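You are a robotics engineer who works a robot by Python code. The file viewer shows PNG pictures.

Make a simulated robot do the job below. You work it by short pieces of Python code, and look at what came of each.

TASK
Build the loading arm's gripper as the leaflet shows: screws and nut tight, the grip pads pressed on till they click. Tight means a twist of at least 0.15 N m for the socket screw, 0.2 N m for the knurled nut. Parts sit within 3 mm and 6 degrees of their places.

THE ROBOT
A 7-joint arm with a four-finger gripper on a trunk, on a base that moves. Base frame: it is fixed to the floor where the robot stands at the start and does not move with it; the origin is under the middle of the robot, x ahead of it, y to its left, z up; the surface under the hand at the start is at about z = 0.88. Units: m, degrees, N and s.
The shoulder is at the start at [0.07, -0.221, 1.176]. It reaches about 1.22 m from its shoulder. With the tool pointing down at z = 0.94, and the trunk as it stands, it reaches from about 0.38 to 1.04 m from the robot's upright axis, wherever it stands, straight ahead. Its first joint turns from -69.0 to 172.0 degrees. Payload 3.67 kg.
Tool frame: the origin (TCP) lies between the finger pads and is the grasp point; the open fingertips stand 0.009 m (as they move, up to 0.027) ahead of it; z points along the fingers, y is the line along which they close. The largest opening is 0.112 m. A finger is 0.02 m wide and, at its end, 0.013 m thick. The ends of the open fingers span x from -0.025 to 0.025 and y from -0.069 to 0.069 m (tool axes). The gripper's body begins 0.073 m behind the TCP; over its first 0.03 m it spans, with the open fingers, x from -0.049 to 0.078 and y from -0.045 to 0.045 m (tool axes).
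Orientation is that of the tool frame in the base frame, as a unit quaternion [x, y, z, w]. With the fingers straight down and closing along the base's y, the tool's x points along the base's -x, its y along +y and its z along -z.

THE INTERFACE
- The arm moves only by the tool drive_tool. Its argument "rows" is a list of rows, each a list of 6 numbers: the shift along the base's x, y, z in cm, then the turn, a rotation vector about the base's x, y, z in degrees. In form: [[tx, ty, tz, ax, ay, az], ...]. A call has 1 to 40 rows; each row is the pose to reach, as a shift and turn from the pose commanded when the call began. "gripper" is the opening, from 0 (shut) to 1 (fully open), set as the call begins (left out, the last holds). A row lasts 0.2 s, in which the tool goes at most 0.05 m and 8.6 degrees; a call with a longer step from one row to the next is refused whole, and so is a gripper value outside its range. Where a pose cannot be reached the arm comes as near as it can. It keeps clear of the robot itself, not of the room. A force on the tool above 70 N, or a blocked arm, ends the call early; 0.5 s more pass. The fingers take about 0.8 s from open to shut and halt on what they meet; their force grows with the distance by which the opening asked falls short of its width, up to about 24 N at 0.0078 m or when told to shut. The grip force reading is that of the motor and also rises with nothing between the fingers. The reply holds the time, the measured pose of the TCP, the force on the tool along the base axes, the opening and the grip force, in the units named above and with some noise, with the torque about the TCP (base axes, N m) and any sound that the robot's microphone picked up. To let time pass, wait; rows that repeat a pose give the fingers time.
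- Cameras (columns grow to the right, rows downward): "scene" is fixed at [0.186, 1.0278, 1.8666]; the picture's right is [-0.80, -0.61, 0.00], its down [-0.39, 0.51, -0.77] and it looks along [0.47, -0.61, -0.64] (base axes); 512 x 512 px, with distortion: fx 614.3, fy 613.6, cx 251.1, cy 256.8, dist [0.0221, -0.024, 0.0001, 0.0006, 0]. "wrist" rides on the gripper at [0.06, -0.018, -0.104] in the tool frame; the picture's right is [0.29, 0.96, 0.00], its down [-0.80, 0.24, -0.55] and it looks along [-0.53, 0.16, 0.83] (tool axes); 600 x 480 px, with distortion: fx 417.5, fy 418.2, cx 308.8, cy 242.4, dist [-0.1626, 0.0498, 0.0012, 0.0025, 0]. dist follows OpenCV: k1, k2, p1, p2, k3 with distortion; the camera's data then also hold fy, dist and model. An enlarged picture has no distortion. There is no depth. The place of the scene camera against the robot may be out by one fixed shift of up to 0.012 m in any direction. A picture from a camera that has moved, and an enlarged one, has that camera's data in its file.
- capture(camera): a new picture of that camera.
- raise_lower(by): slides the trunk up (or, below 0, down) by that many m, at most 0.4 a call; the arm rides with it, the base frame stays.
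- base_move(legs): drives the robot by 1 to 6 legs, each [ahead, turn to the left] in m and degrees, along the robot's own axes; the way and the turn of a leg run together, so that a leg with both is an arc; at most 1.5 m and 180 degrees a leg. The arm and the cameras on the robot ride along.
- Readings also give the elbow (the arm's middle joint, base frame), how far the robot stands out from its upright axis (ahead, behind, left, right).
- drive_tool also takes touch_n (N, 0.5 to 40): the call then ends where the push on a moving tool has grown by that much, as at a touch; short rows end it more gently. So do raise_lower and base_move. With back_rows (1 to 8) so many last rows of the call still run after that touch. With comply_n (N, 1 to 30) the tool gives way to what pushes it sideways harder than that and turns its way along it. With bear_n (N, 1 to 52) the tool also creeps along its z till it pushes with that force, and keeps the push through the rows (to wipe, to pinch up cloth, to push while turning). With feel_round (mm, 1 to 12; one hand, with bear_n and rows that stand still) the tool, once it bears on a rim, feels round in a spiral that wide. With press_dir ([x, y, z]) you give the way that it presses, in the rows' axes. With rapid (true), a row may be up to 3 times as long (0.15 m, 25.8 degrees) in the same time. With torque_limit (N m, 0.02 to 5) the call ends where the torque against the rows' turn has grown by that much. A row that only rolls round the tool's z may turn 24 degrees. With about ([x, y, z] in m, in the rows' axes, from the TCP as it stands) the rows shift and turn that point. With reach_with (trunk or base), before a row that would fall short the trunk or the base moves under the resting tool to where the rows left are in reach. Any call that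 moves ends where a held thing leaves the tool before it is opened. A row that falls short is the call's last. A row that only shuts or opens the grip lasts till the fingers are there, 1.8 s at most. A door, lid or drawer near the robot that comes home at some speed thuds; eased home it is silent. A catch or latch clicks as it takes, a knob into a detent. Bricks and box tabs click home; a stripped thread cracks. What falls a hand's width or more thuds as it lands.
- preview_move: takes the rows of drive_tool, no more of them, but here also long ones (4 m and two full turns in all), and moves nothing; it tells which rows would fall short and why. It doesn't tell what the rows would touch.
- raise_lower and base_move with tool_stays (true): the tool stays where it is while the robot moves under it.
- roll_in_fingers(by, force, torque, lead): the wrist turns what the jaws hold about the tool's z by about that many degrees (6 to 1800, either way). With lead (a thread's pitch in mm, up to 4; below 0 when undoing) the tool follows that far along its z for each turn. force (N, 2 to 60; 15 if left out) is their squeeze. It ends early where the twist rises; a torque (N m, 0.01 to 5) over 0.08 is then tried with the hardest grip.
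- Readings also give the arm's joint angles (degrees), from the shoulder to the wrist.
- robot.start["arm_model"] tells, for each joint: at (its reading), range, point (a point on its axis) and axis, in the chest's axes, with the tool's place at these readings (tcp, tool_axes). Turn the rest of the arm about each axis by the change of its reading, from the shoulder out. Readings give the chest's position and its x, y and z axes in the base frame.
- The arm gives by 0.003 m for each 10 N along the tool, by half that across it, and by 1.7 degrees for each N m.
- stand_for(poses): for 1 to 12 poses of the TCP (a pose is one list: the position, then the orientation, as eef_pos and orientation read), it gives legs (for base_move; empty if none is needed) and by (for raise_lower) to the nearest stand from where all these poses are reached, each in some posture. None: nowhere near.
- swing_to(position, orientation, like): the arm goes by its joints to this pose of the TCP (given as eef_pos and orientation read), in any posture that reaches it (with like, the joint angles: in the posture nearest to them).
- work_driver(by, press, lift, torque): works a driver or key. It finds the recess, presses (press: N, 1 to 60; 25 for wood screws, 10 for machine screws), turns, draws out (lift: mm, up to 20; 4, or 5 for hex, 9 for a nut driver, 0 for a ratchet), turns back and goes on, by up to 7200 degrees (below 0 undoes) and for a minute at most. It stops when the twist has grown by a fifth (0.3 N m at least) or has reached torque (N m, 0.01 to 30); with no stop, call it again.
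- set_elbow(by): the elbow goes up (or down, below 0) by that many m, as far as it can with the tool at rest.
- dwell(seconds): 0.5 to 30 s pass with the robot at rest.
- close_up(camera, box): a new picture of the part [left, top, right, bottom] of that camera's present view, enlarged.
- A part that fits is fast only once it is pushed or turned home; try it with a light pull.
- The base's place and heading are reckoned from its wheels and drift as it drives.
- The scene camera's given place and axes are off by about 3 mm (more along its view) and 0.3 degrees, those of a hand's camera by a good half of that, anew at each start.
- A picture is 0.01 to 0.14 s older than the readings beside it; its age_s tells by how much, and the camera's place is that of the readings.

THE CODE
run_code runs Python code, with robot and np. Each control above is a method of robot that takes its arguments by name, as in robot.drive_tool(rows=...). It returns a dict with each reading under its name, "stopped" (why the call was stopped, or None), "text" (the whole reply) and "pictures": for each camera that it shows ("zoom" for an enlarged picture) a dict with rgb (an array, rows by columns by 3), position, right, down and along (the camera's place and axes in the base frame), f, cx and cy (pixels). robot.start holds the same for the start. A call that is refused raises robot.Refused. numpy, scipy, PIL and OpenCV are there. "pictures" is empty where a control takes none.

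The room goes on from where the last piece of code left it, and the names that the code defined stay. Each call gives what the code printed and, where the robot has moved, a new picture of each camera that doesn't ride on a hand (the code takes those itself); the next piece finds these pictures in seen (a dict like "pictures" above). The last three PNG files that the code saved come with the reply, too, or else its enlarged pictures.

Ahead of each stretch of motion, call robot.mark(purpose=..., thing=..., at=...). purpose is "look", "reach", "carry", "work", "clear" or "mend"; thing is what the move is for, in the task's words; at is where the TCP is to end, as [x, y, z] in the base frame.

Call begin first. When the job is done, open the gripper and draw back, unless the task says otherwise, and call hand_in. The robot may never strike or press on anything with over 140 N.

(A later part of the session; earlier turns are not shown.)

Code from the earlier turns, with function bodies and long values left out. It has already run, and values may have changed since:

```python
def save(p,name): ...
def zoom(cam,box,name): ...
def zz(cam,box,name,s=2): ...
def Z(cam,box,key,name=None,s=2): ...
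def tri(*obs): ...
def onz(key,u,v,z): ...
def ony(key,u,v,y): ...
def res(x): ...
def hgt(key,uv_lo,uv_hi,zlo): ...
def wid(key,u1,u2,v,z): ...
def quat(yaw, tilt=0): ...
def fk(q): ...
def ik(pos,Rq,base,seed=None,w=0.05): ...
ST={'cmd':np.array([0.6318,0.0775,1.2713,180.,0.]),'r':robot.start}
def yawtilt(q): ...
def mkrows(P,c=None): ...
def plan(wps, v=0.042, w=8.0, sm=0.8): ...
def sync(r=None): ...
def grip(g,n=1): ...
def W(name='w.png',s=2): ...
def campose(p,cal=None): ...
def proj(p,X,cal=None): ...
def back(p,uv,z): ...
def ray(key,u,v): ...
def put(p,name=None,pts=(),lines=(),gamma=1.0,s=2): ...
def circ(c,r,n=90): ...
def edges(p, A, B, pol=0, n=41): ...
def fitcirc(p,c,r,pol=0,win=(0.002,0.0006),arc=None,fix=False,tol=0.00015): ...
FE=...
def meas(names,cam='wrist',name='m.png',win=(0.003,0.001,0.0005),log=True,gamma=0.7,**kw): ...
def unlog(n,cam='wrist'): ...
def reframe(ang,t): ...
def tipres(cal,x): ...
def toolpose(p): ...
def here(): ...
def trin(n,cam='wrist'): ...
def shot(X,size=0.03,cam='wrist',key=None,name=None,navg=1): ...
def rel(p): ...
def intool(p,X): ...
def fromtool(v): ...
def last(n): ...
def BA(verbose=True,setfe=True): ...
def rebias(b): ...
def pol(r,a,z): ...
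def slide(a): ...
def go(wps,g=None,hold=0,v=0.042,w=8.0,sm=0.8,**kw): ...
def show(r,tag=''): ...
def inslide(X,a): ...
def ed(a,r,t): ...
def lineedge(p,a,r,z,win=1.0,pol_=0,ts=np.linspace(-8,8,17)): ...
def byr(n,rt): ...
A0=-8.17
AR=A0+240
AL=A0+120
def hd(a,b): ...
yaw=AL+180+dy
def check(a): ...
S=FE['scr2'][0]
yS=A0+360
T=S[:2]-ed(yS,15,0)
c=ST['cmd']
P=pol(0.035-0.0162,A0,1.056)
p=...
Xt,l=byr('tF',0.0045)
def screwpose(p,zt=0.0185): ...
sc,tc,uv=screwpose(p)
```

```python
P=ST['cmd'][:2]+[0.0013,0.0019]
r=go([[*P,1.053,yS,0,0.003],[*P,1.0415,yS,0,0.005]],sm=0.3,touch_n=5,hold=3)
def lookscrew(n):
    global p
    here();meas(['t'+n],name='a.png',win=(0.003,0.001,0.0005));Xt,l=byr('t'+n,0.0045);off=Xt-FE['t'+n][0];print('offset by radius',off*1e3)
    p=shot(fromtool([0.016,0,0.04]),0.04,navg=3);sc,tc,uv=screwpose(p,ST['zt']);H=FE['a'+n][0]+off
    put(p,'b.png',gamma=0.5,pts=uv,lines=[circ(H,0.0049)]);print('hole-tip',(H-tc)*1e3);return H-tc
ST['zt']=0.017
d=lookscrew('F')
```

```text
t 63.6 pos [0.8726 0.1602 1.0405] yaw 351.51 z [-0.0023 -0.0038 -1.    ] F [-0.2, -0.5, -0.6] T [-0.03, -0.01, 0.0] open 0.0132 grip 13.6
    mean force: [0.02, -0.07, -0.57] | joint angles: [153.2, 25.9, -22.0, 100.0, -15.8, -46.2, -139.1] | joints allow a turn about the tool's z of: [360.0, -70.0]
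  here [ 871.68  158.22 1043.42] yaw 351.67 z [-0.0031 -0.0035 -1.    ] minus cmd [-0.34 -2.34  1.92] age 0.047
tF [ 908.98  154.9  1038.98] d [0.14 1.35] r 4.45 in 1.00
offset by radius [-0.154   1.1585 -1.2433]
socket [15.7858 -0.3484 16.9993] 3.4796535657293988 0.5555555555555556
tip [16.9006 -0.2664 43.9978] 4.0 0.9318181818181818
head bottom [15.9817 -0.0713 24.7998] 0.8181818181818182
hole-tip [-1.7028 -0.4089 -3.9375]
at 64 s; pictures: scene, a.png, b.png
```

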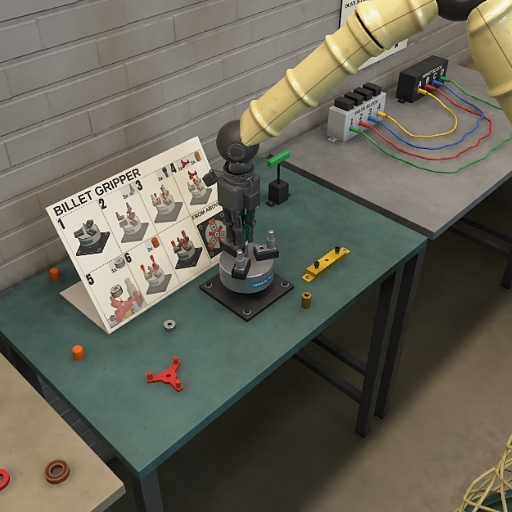

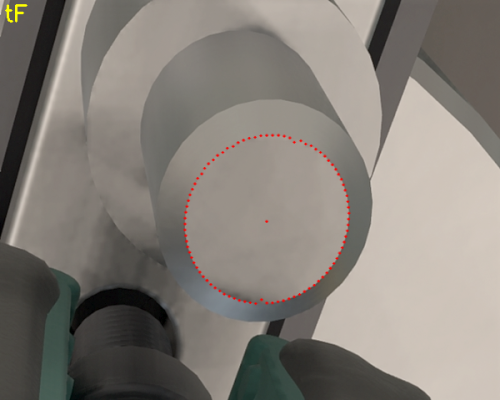

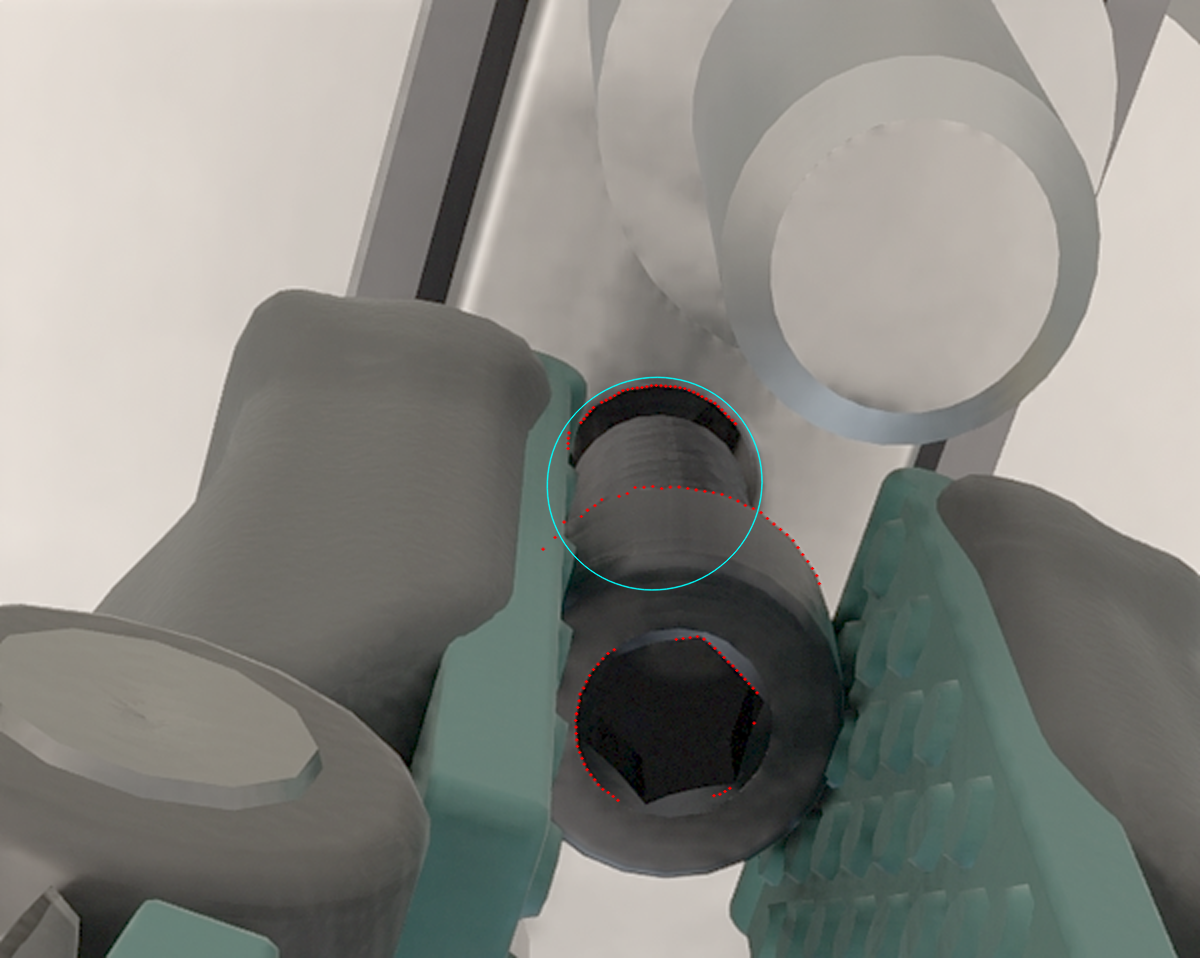

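```python
P=ST['cmd'][:2]+[-0.00045,-0.0002]
r=go([[*P,1.040,yS,0,0.002],[*P,1.0215,yS,0,0.003]],sm=0.2,touch_n=3.5)
here();p=shot(fromtool([0.016,0,0.04]),0.04,navg=2);put(p,'b.png',gamma=0.5);put(shot(pol(0.03,A0,1.01),0.05,cam='scene'),'c.png',gamma=0.6);
```

```text
t 65.8 pos [0.8712 0.1587 1.0248] yaw 351.40 z [-0.0046 -0.0077 -1.    ] F [-1.4, -1.5, -0.8] T [-0.03, 0.02, -0.04] open 0.0132 grip 12.9
    joint angles: [151.9, 26.2, -21.7, 100.3, -16.0, -44.9, -138.6] | joints allow a turn about the tool's z of: [360.0, -70.0] | stopped in row 8: the force on the tool changed by as much as was asked; the commanded pose now lies on the row's line, as far along as the tool got
  here [ 871.71  158.   1025.83] yaw 351.54 z [-0.0055 -0.0089 -0.9999] minus cmd [ 0.14 -2.36  1.04] age 0.037
at 66 s; pictures: scene, b.png, c.png
```

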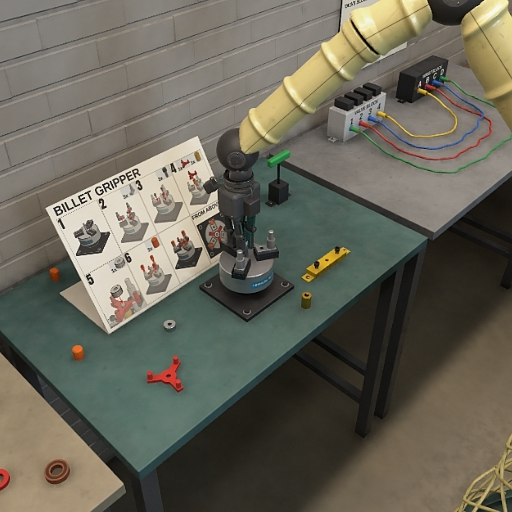

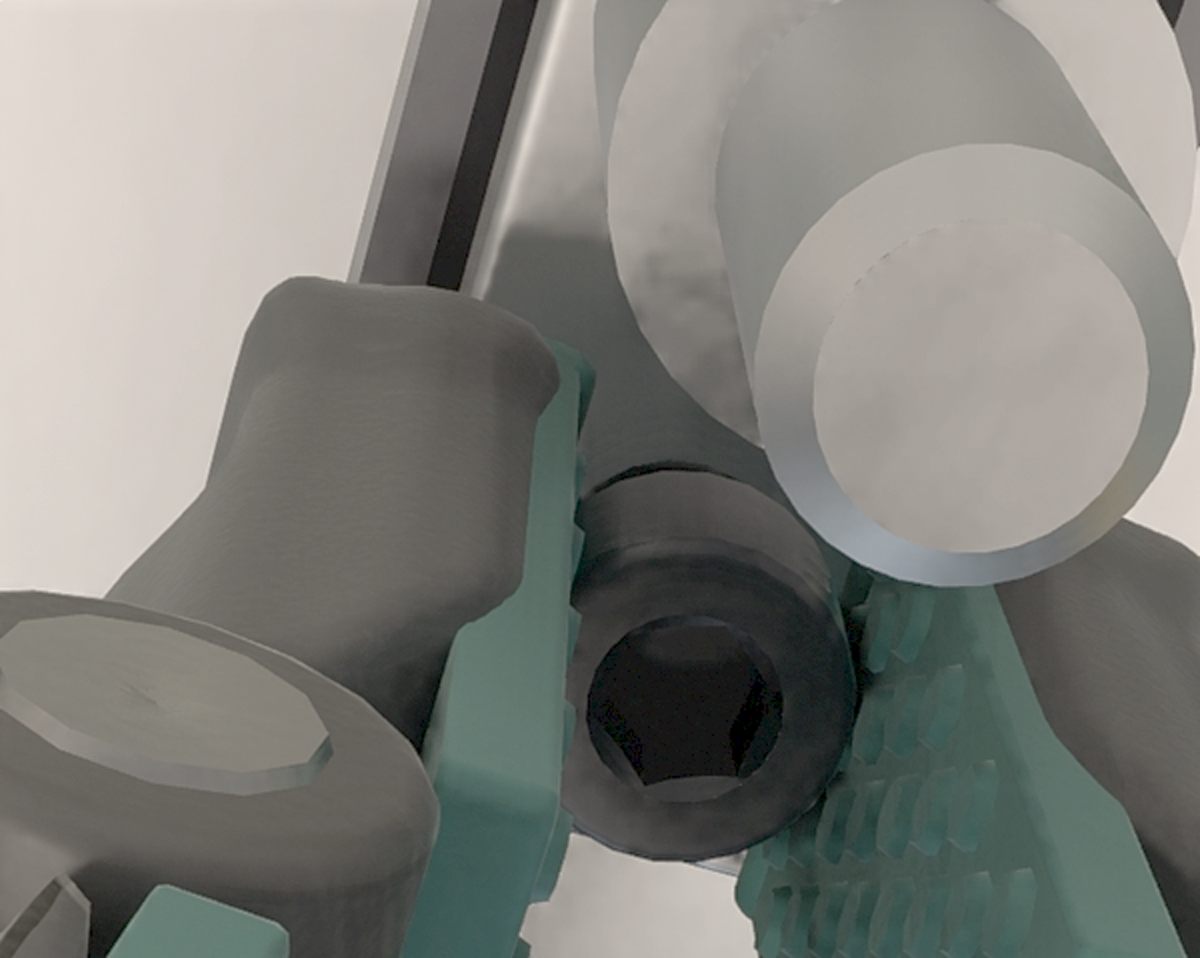

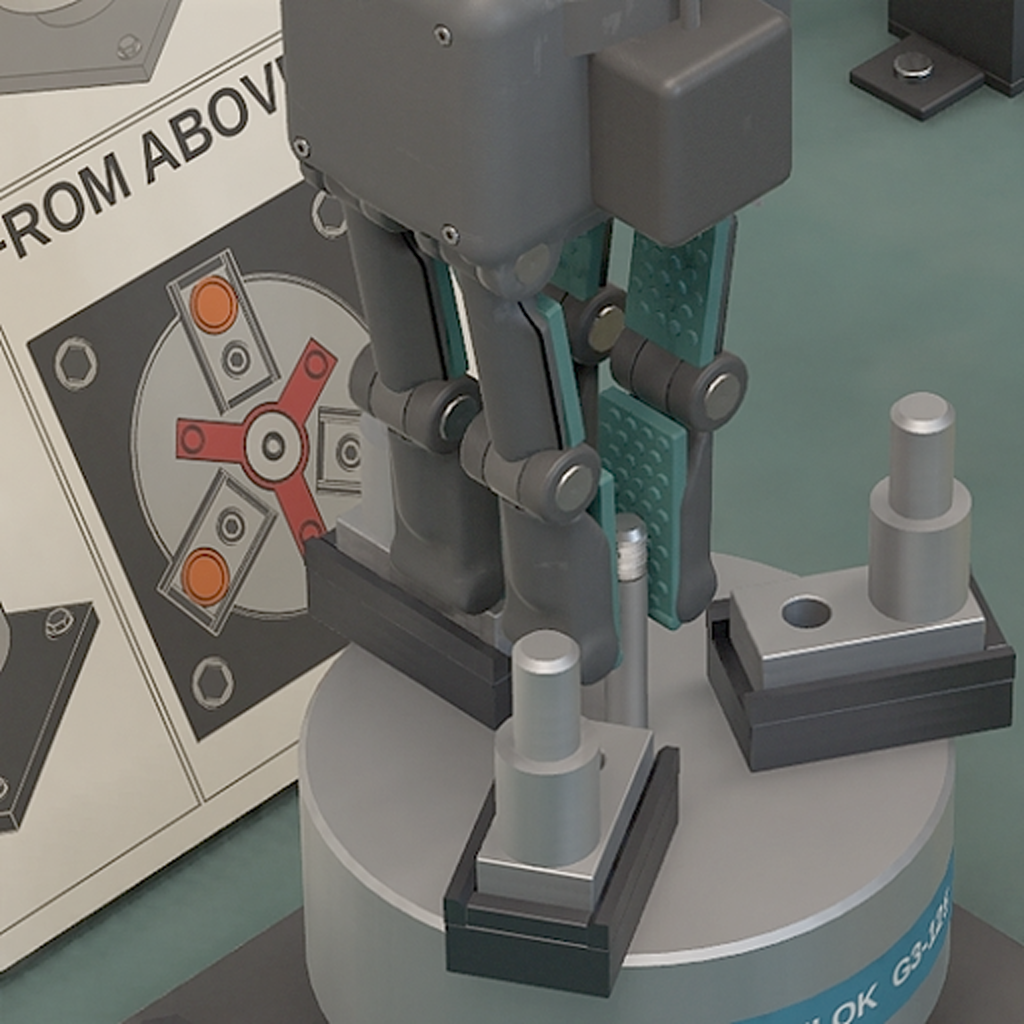

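```python
robot.mark(purpose='clear',thing='first socket screw',at=[0.871,0.159,1.09])
grip(0.024)
ST['cmd'][:3]+=[-0.0002,-0.0008,0.0008]
c=ST['cmd'];S=FE['scr3'][0];yS=AR;T=S[:2]-ed(yS,15.5,0)
robot.mark(purpose='reach',thing='second socket screw',at=[T[0],T[1],0.9285])
go([[c[0],c[1],1.095,c[3],0,0.02],[T[0]+0.01,T[1]+0.02,1.085,262,0],[*T,0.98,yS,0],[*T,0.9285,yS,0,0.02]],hold=3)
here();W('a.png')
meas(['scr3'],name='b.png',log=True);print(intool(last('scr3')[1]['p'],last('scr3')[0])*1e3);unlog('scr3')
put(shot(pol(0,0,1.0),0.15,cam='scene',key='sb'),'d.png',gamma=0.7);
```

```text
grip t 66.7 pos [0.8723 0.1606 1.0269] yaw 351.86 z [-0.0006 -0.008  -1.    ] F [-0.2, 1.3, 0.2] T [-0.02, -0.01, 0.01] open 0.0241 grip 0.1
    mean force: [0.03, -0.11, -0.28] | joint angles: [152.0, 26.3, -21.6, 100.2, -16.3, -44.9, -138.9] | joints allow a turn about the tool's z of: [360.0, -70.0]
 t 72.1 pos [0.7575 0.028  0.9302] yaw 231.95 z [-0.0045  0.     -1.    ] F [-1.2, 0.0, 0.0] T [-0.01, 0.0, 0.0] open 0.0241 grip 0.0
    mean force: [0.13, -0.03, 0.02] | joint angles: [145.4, 14.3, -41.3, 122.1, 30.5, -26.1, -68.2] | joints allow a turn about the tool's z of: [270.0, -180.0]
  here [757.55  27.46 929.74] yaw 231.98 z [-0.0026  0.0017 -1.    ] minus cmd [-2.31  0.87  1.24] age 0.039
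scr3 [751.68  12.19 911.  ] d [ 1.4  -2.21] r 6.42 in 0.76
[16.3565 -2.479  17.5078]
at 72 s; pictures: scene, a.png, b.png, d.png
```

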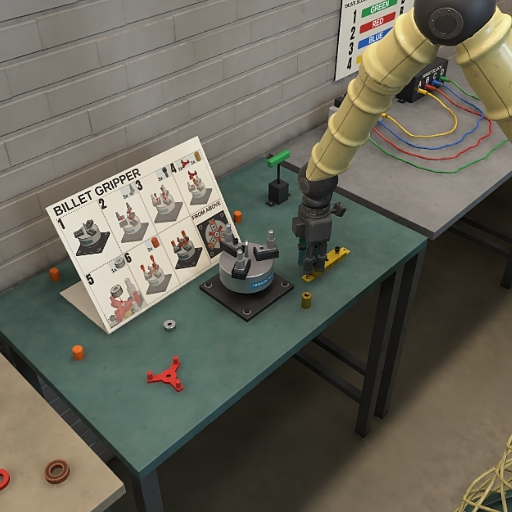

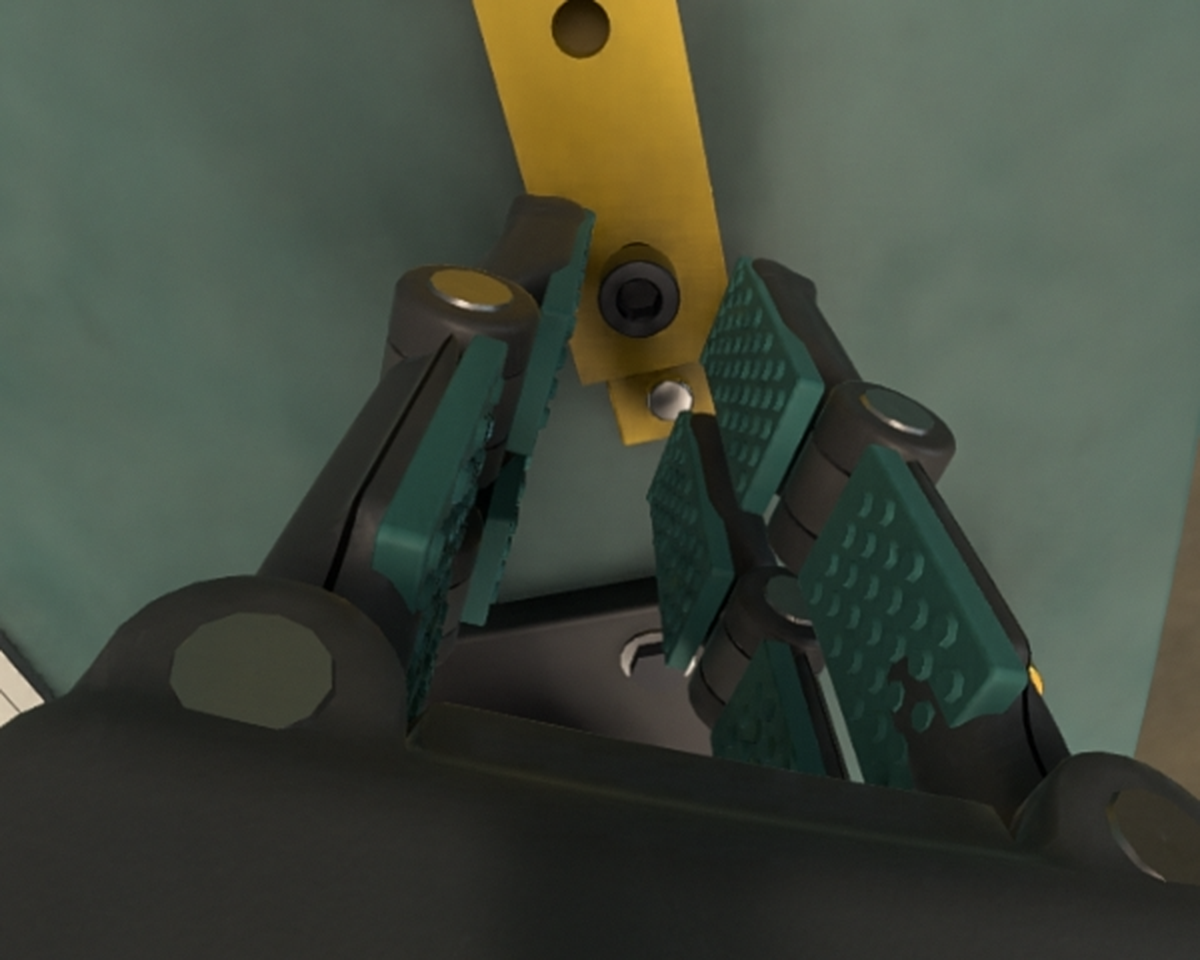

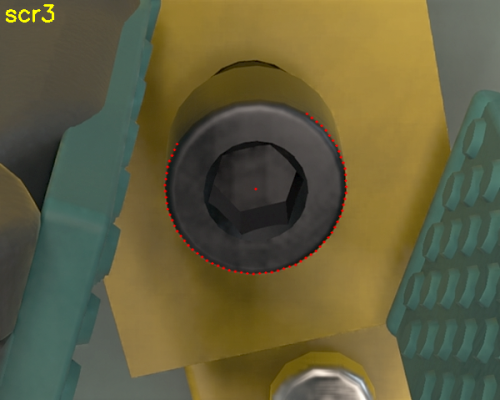

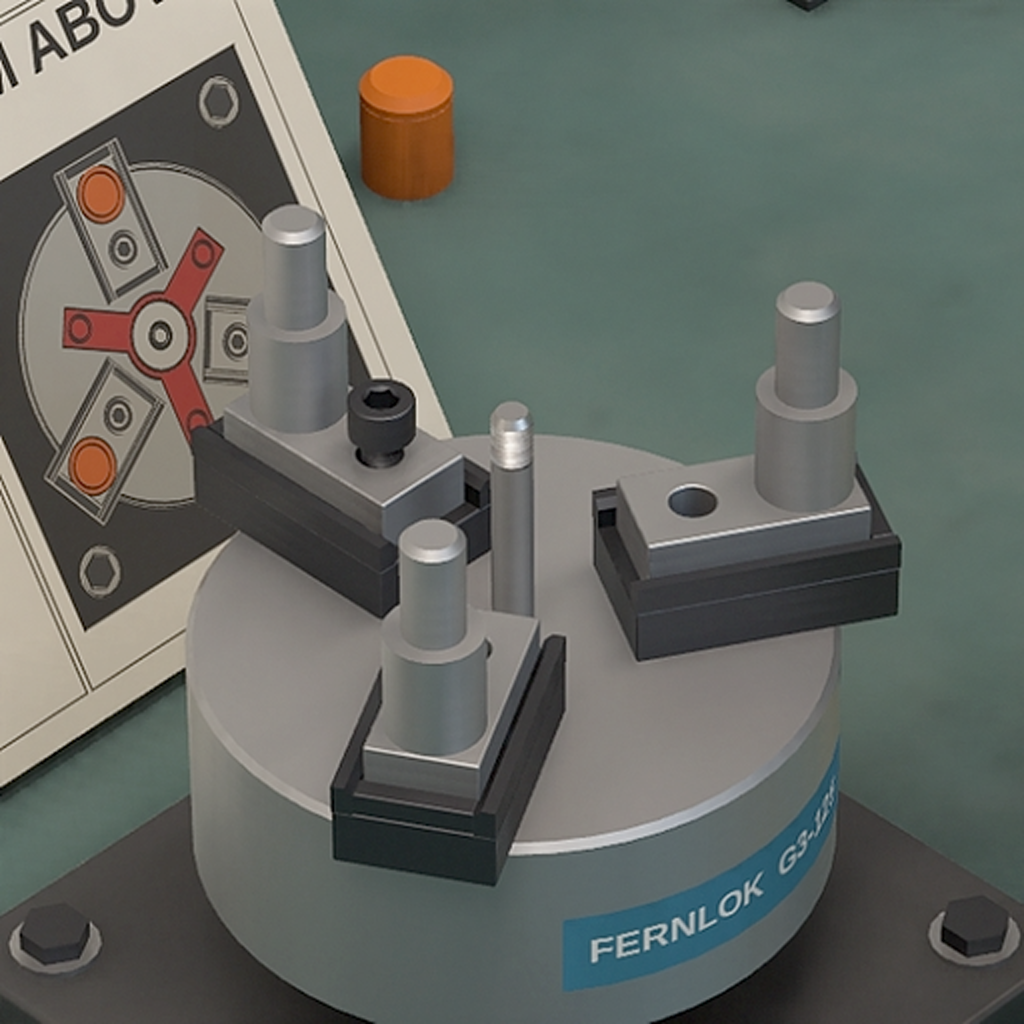

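```python
ST['cmd'][:3]+=[-0.0005,0.0008,0]
T=fromtool([0.0004,-0.0022,0.0005])
go([[*T,yS,0,0.003]],sm=0.2,hold=1)
grip(0.008,2)
c=ST['cmd'];P=pol(0.0353-0.0157,AR,1.0545)
robot.mark(purpose='carry',thing='second socket screw into the right finger',at=[P[0],P[1],1.026])
if ST['r']['opening']>0.0095:
    go([[c[0],c[1],0.952,yS,0,0.012],[c[0]+0.005,c[1]+0.01,1.05,yS,0],[0.80,0.085,1.11,yS,0],[P[0],P[1],1.105,yS,0],[*P,yS,0,0.016]],hold=3)
    d=lookscrew('R');meas(['aR'],name='c.png',win=(0.002,0.001,0.0005))
```

```text
t 72.9 pos [0.7593 0.025  0.9277] yaw 231.95 z [-0.0045  0.     -1.    ] F [-0.3, 0.1, 0.1] T [-0.03, -0.04, 0.02] open 0.0241 grip 0.1
    joint angles: [145.4, 14.6, -41.4, 122.0, 30.3, -26.1, -68.4] | joints allow a turn about the tool's z of: [270.0, -180.0]
grip t 73.9 pos [0.7596 0.0254 0.928 ] yaw 231.95 z [-0.0053  0.0018 -1.    ] F [1.0, -1.0, 0.2] T [-0.03, -0.01, 0.0] open 0.0137 grip 13.1
    mean force: [-0.21, -0.04, 0.12] | joint angles: [145.3, 14.6, -41.4, 121.9, 30.3, -26.3, -68.3] | joints allow a turn about the tool's z of: [270.0, -180.0]
 t 77.3 pos [0.8398 0.147  1.0541] yaw 231.95 z [-0.0045  0.     -1.    ] F [-0.6, 0.2, 0.6] T [-0.03, 0.0, -0.01] open 0.0137 grip 13.0
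    mean force: [0.01, -0.16, -0.39] | joint angles: [143.2, 3.3, -41.7, 104.9, 29.4, -48.3, -56.2] | joints allow a turn about the tool's z of: [260.0, -190.0]
  here [ 840.07  145.89 1055.69] yaw 231.92 z [-0.002   0.0022 -1.    ] minus cmd [ 0.08 -0.04  1.19] age 0.021
tR [ 816.18  114.99 1039.  ] d [-0.7  -1.53] r 4.49 in 1.00
offset by radius [-0.706  -1.4663 -0.2733]
socket [15.0871 -0.1721 16.9988] 3.7011641168271177 0.8666666666666667
tip [14.4241  0.38   43.9996] 4.0 0.6136363636363636
head bottom [15.1459 -0.2993 24.7986] 0.6818181818181818
hole-tip [ -0.919   -2.4935 -15.9866]
aR [829.65 132.27 994.8 ] d [-0.83 -1.54] r 4.95 in 0.62
at 77 s; pictures: scene, a.png, b.png, c.png
```

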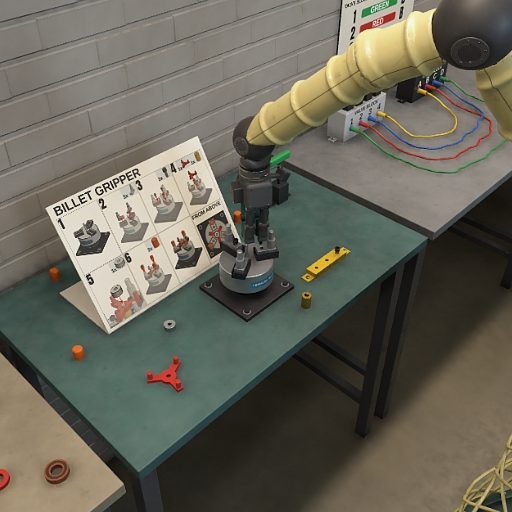

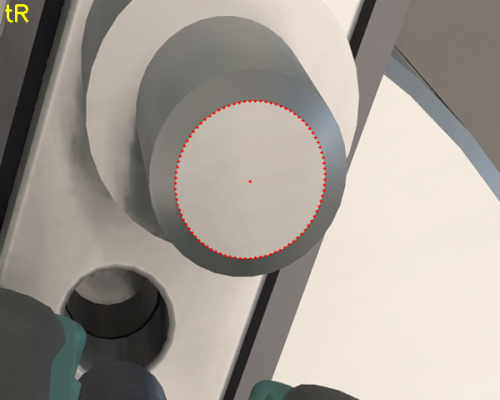

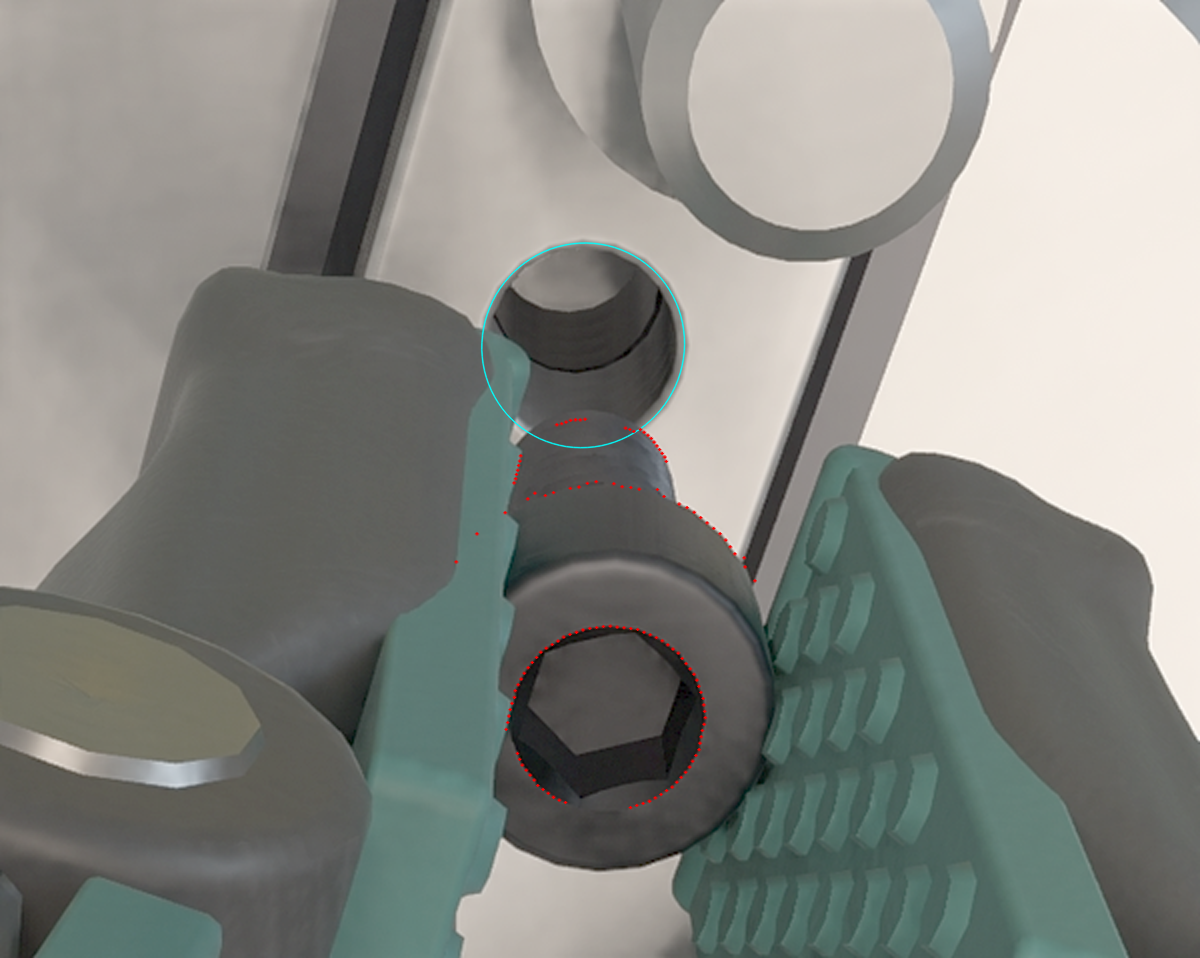

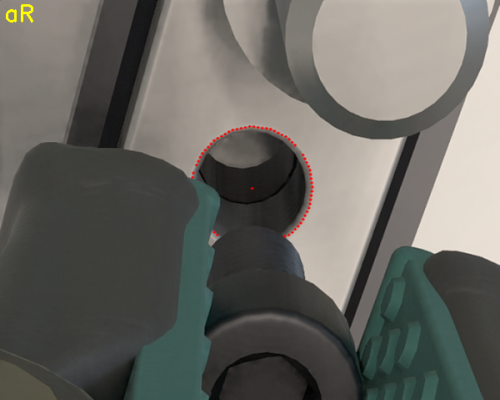

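```python
P=ST['cmd'][:2]+[-0.0008,-0.00165]
r=go([[*P,1.052,yS,0,0.003],[*P,1.0415,yS,0,0.005]],sm=0.3,touch_n=5,hold=2)
def lookscrew2(n,tip):
    global p
    here();meas(['t'+n],name='a.png',win=(0.003,0.001,0.0005));Xt,l=byr('t'+n,0.0045);off=Xt-FE['t'+n][0];print('offset by radius',off*1e3)
    p=shot(fromtool([0.016,0,0.04]),0.04,navg=3);t,R=toolpose(p);tc=t+R@tip;H=FE['a'+n][0]+off
    put(p,'b.png',gamma=0.5,lines=[circ(H,0.0049),circ(tc,0.0039)]);print('hole-tip',(H-tc)*1e3);return H-tc
d=lookscrew2('R',[0.0149,0,0.044])
```

```text
t 79.2 pos [0.8388 0.1457 1.0408] yaw 231.95 z [-0.0045  0.     -1.    ] F [-0.1, 0.2, -0.1] T [-0.01, 0.0, 0.02] open 0.0137 grip 13.2
    mean force: [0.04, -0.11, -0.23] | joint angles: [142.7, 3.9, -41.2, 105.5, 29.5, -46.9, -56.5] | joints allow a turn about the tool's z of: [260.0, -190.0]
  here [ 839.94  145.08 1043.29] yaw 231.96 z [-0.002  0.004 -1.   ] minus cmd [0.74 0.81 1.79] age 0.027
tR [ 816.58  115.47 1039.  ] d [-0.31 -1.05] r 4.47 in 1.00
offset by radius [-0.3137 -0.8067 -0.8399]
hole-tip [ 0.2633  0.3997 -3.5446]
at 79 s; pictures: scene, a.png, b.png
```

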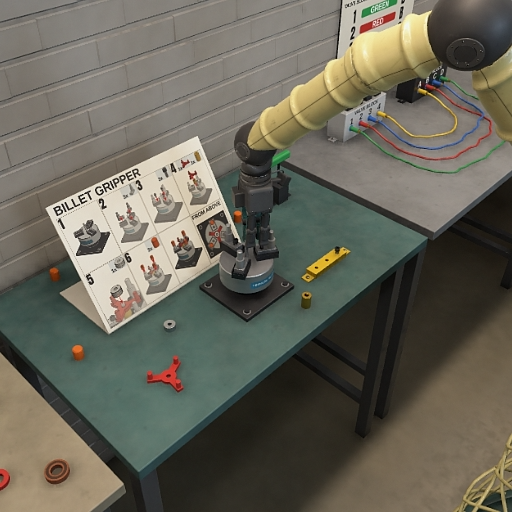

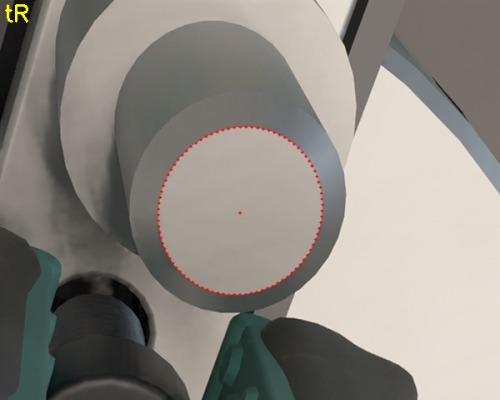

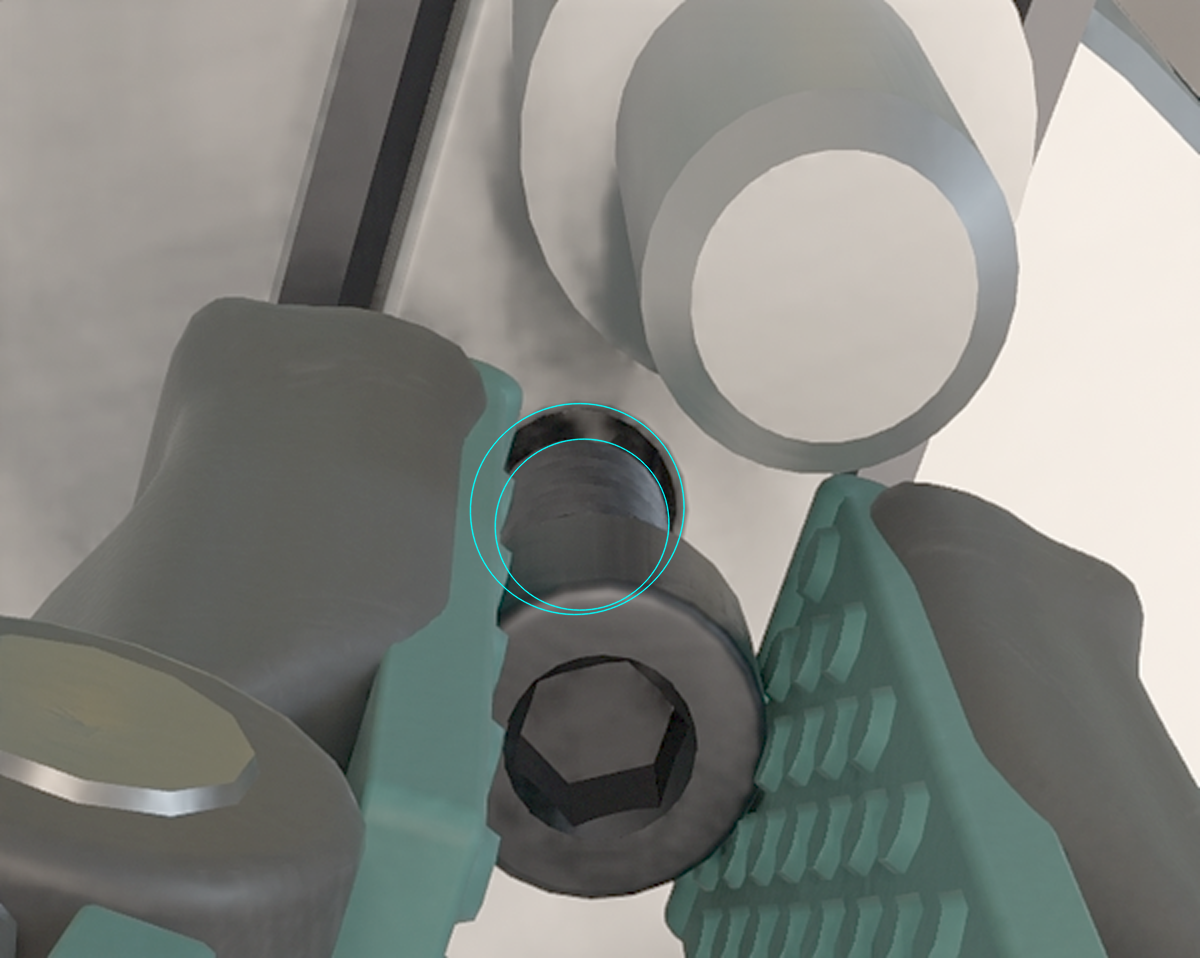

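```python
P=ST['cmd'][:2]+d[:2]*0.8
r=go([[*P,1.040,yS,0,0.002],[*P,1.0225,yS,0,0.003]],sm=0.2,touch_n=3.5)
here();p=shot(fromtool([0.016,0,0.04]),0.04,navg=2);put(p,'c.png',gamma=0.5)
if r['eef_pos'][2]<1.029:
    robot.mark(purpose='clear',thing='second socket screw',at=[0.84,0.145,1.09])
    grip(0.024)
    c=ST['cmd'];S=FE['scr1'][0];yS=AL;T=S[:2]-ed(yS,15.5,0)
    robot.mark(purpose='reach',thing='third socket screw',at=[T[0],T[1],0.9285])
    go([[c[0],c[1],1.095,c[3],0,0.02],[T[0]+0.025,T[1]+0.06,1.075,150,0],[*T,0.975,yS,0],[*T,0.928,yS,0,0.02]],hold=3)
    here();meas(['scr1'],name='b.png',log=True);print(intool(last('scr1')[1]['p'],last('scr1')[0])*1e3);unlog('scr1')
    put(shot(pol(0,0,1.0),0.15,cam='scene',key='sb'),'d.png',gamma=0.7);print(ST['r']['elbow'])
```

```text
t 81.4 pos [0.8395 0.1459 1.026 ] yaw 231.80 z [-0.0116  0.0055 -0.9999] F [-2.8, 2.9, -0.2] T [0.08, 0.01, -0.06] open 0.0137 grip 13.2
    joint angles: [141.7, 4.7, -40.8, 105.5, 30.5, -46.0, -57.2] | joints allow a turn about the tool's z of: [260.0, -190.0] | stopped in row 8: the force on the tool changed by as much as was asked; the commanded pose now lies on the row's line, as far along as the tool got
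  here [ 839.95  145.21 1026.93] yaw 231.85 z [-0.0097  0.0075 -0.9999] minus cmd [0.54 0.62 0.95] age 0.036
grip t 83.2 pos [0.84   0.1457 1.0255] yaw 231.80 z [-0.0116  0.0055 -0.9999] F [0.4, 0.9, -0.1] T [0.0, 0.0, -0.01] open 0.024 grip 0.1
    mean force: [-1.11, 0.76, 0.65] | joint angles: [141.6, 4.7, -40.8, 105.5, 30.5, -46.0, -57.1] | joints allow a turn about the tool's z of: [260.0, -190.0]
 t 88.7 pos [ 0.7463 -0.079   0.9285] yaw 111.86 z [ 0.005  -0.0034 -1.    ] F [0.7, 0.5, -0.1] T [-0.02, -0.01, -0.02] open 0.024 grip 0.1
    mean force: [0.07, 0.15, 0.06] | joint angles: [129.5, 6.5, -61.0, 125.3, 68.0, -43.5, 9.6] | joints allow a turn about the tool's z of: [170.0, -270.0]
  here [747.23 -79.2  929.8 ] yaw 111.82 z [ 0.0071 -0.0025 -1.    ] minus cmd [2.6  0.01 1.8 ] age 0.021
scr1 [736.78 -64.42 911.  ] d [-2.08  0.4 ] r 6.44 in 0.76
[16.7058 -1.8425 16.9287]
[0.5358, 0.1946, 1.487]
at 89 s; pictures: scene, c.png, b.png, d.png
```

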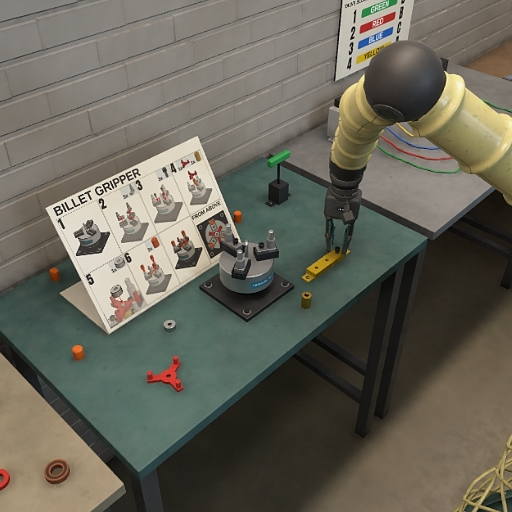

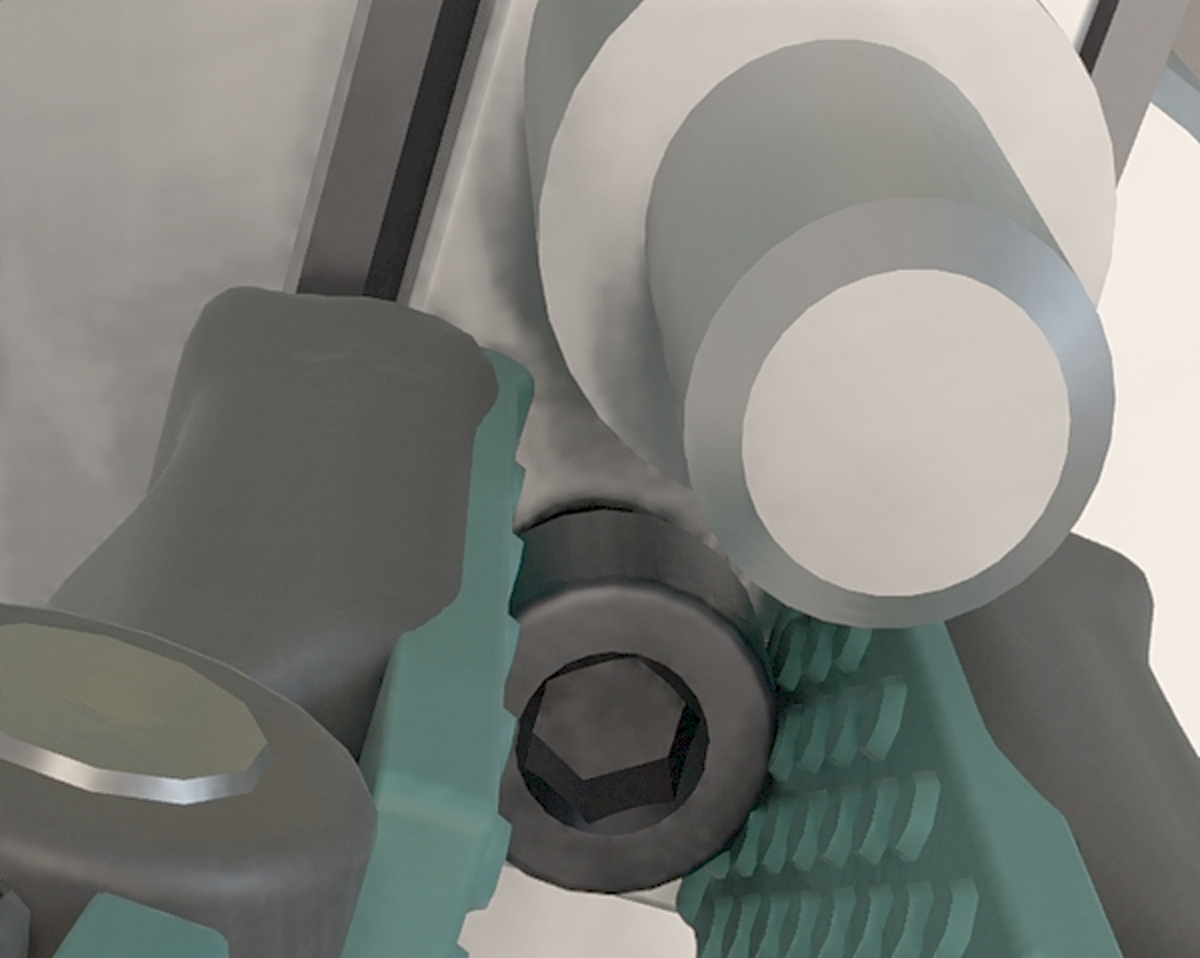

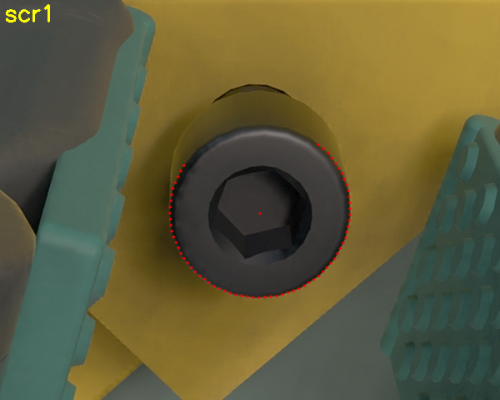

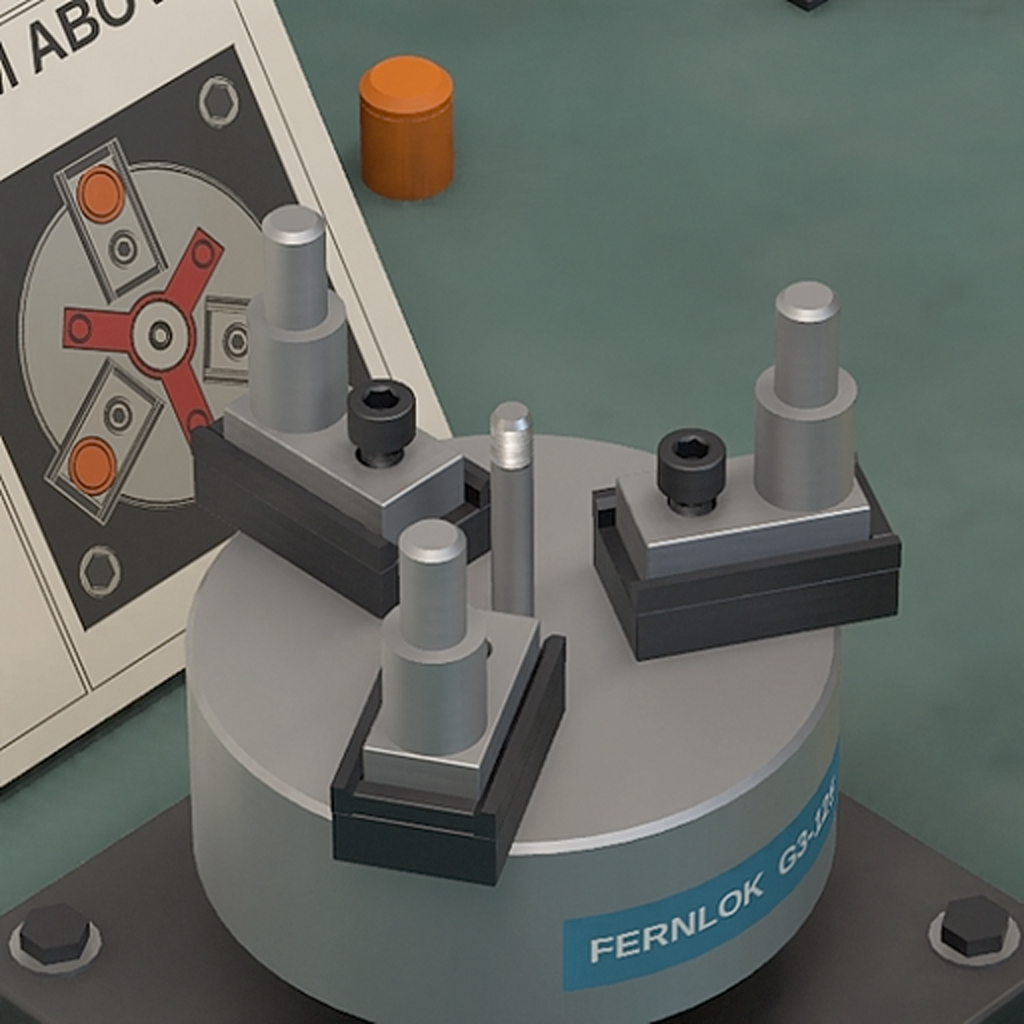

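```python
ST['cmd'][:3]+=[0.0006,0,0.0003]
T=fromtool([0.0006,-0.0017,0.0003])
go([[*T,yS,0,0.003]],sm=0.2,hold=1)
grip(0.008,2)
c=ST['cmd'];P=pol(0.035-0.0155,AL,1.0545)
robot.mark(purpose='carry',thing='third socket screw into the left finger',at=[P[0],P[1],1.026])
if ST['r']['opening']>0.0095:
    go([[c[0],c[1],0.952,yS,0,0.012],[c[0]+0.015,c[1]+0.04,1.04,yS,0],[0.795,0.055,1.11,yS,0],[P[0],P[1],1.105,yS,0],[*P,yS,0,0.016]],hold=3)
    d=lookscrew('L');meas(['aL'],name='c.png',win=(0.003,0.001,0.0005));print(ST['r']['elbow'])
```

```text
t 89.4 pos [ 0.7436 -0.0805  0.9276] yaw 111.86 z [ 0.005  -0.0034 -1.    ] F [0.1, 0.4, -0.8] T [0.0, 0.0, 0.0] open 0.024 grip 0.0
    joint angles: [129.6, 6.5, -60.9, 125.6, 68.2, -43.2, 9.2] | joints allow a turn about the tool's z of: [170.0, -270.0]
grip t 90.5 pos [ 0.7438 -0.0802  0.9274] yaw 111.86 z [ 0.0022 -0.0039 -1.    ] F [-0.3, -0.4, -0.4] T [0.0, 0.02, 0.02] open 0.0129 grip 12.9
    mean force: [0.01, 0.27, 0.15] | joint angles: [129.6, 6.5, -60.9, 125.6, 68.2, -43.3, 9.3] | joints allow a turn about the tool's z of: [170.0, -270.0]
 t 94.6 pos [0.8435 0.179  1.055 ] yaw 111.86 z [ 0.005  -0.0034 -1.    ] F [-0.6, -0.4, 1.3] T [-0.03, -0.05, -0.03] open 0.0129 grip 12.4
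    mean force: [-0.13, -0.25, 0.03] | joint angles: [124.4, -12.3, -61.8, 102.8, 58.8, -66.1, 46.0] | joints allow a turn about the tool's z of: [130.0, -310.0]
  here [ 845.71  178.46 1055.83] yaw 111.82 z [ 0.0059 -0.002  -1.    ] minus cmd [ 0.85 -0.97  1.33] age 0.039
tL [ 830.66  214.74 1039.  ] d [-0.25  0.5 ] r 4.47 in 1.00
offset by radius [-0.0904  0.4132 -0.7312]
socket [14.5287 -0.0143 17.0049] 3.7455290056990114 0.7888888888888889
tip [14.8844  0.7145 44.0059] 4.0 0.5909090909090909
head bottom [14.9464 -0.1303 24.8031] 0.7727272727272727
hole-tip [ -1.1588   0.807  -16.3781]
aL [838.97 194.33 994.8 ] d [-0.13  0.51] r 4.75 in 0.52
[0.4146, 0.3185, 1.4504]
at 95 s; pictures: scene, a.png, b.png, c.png
```

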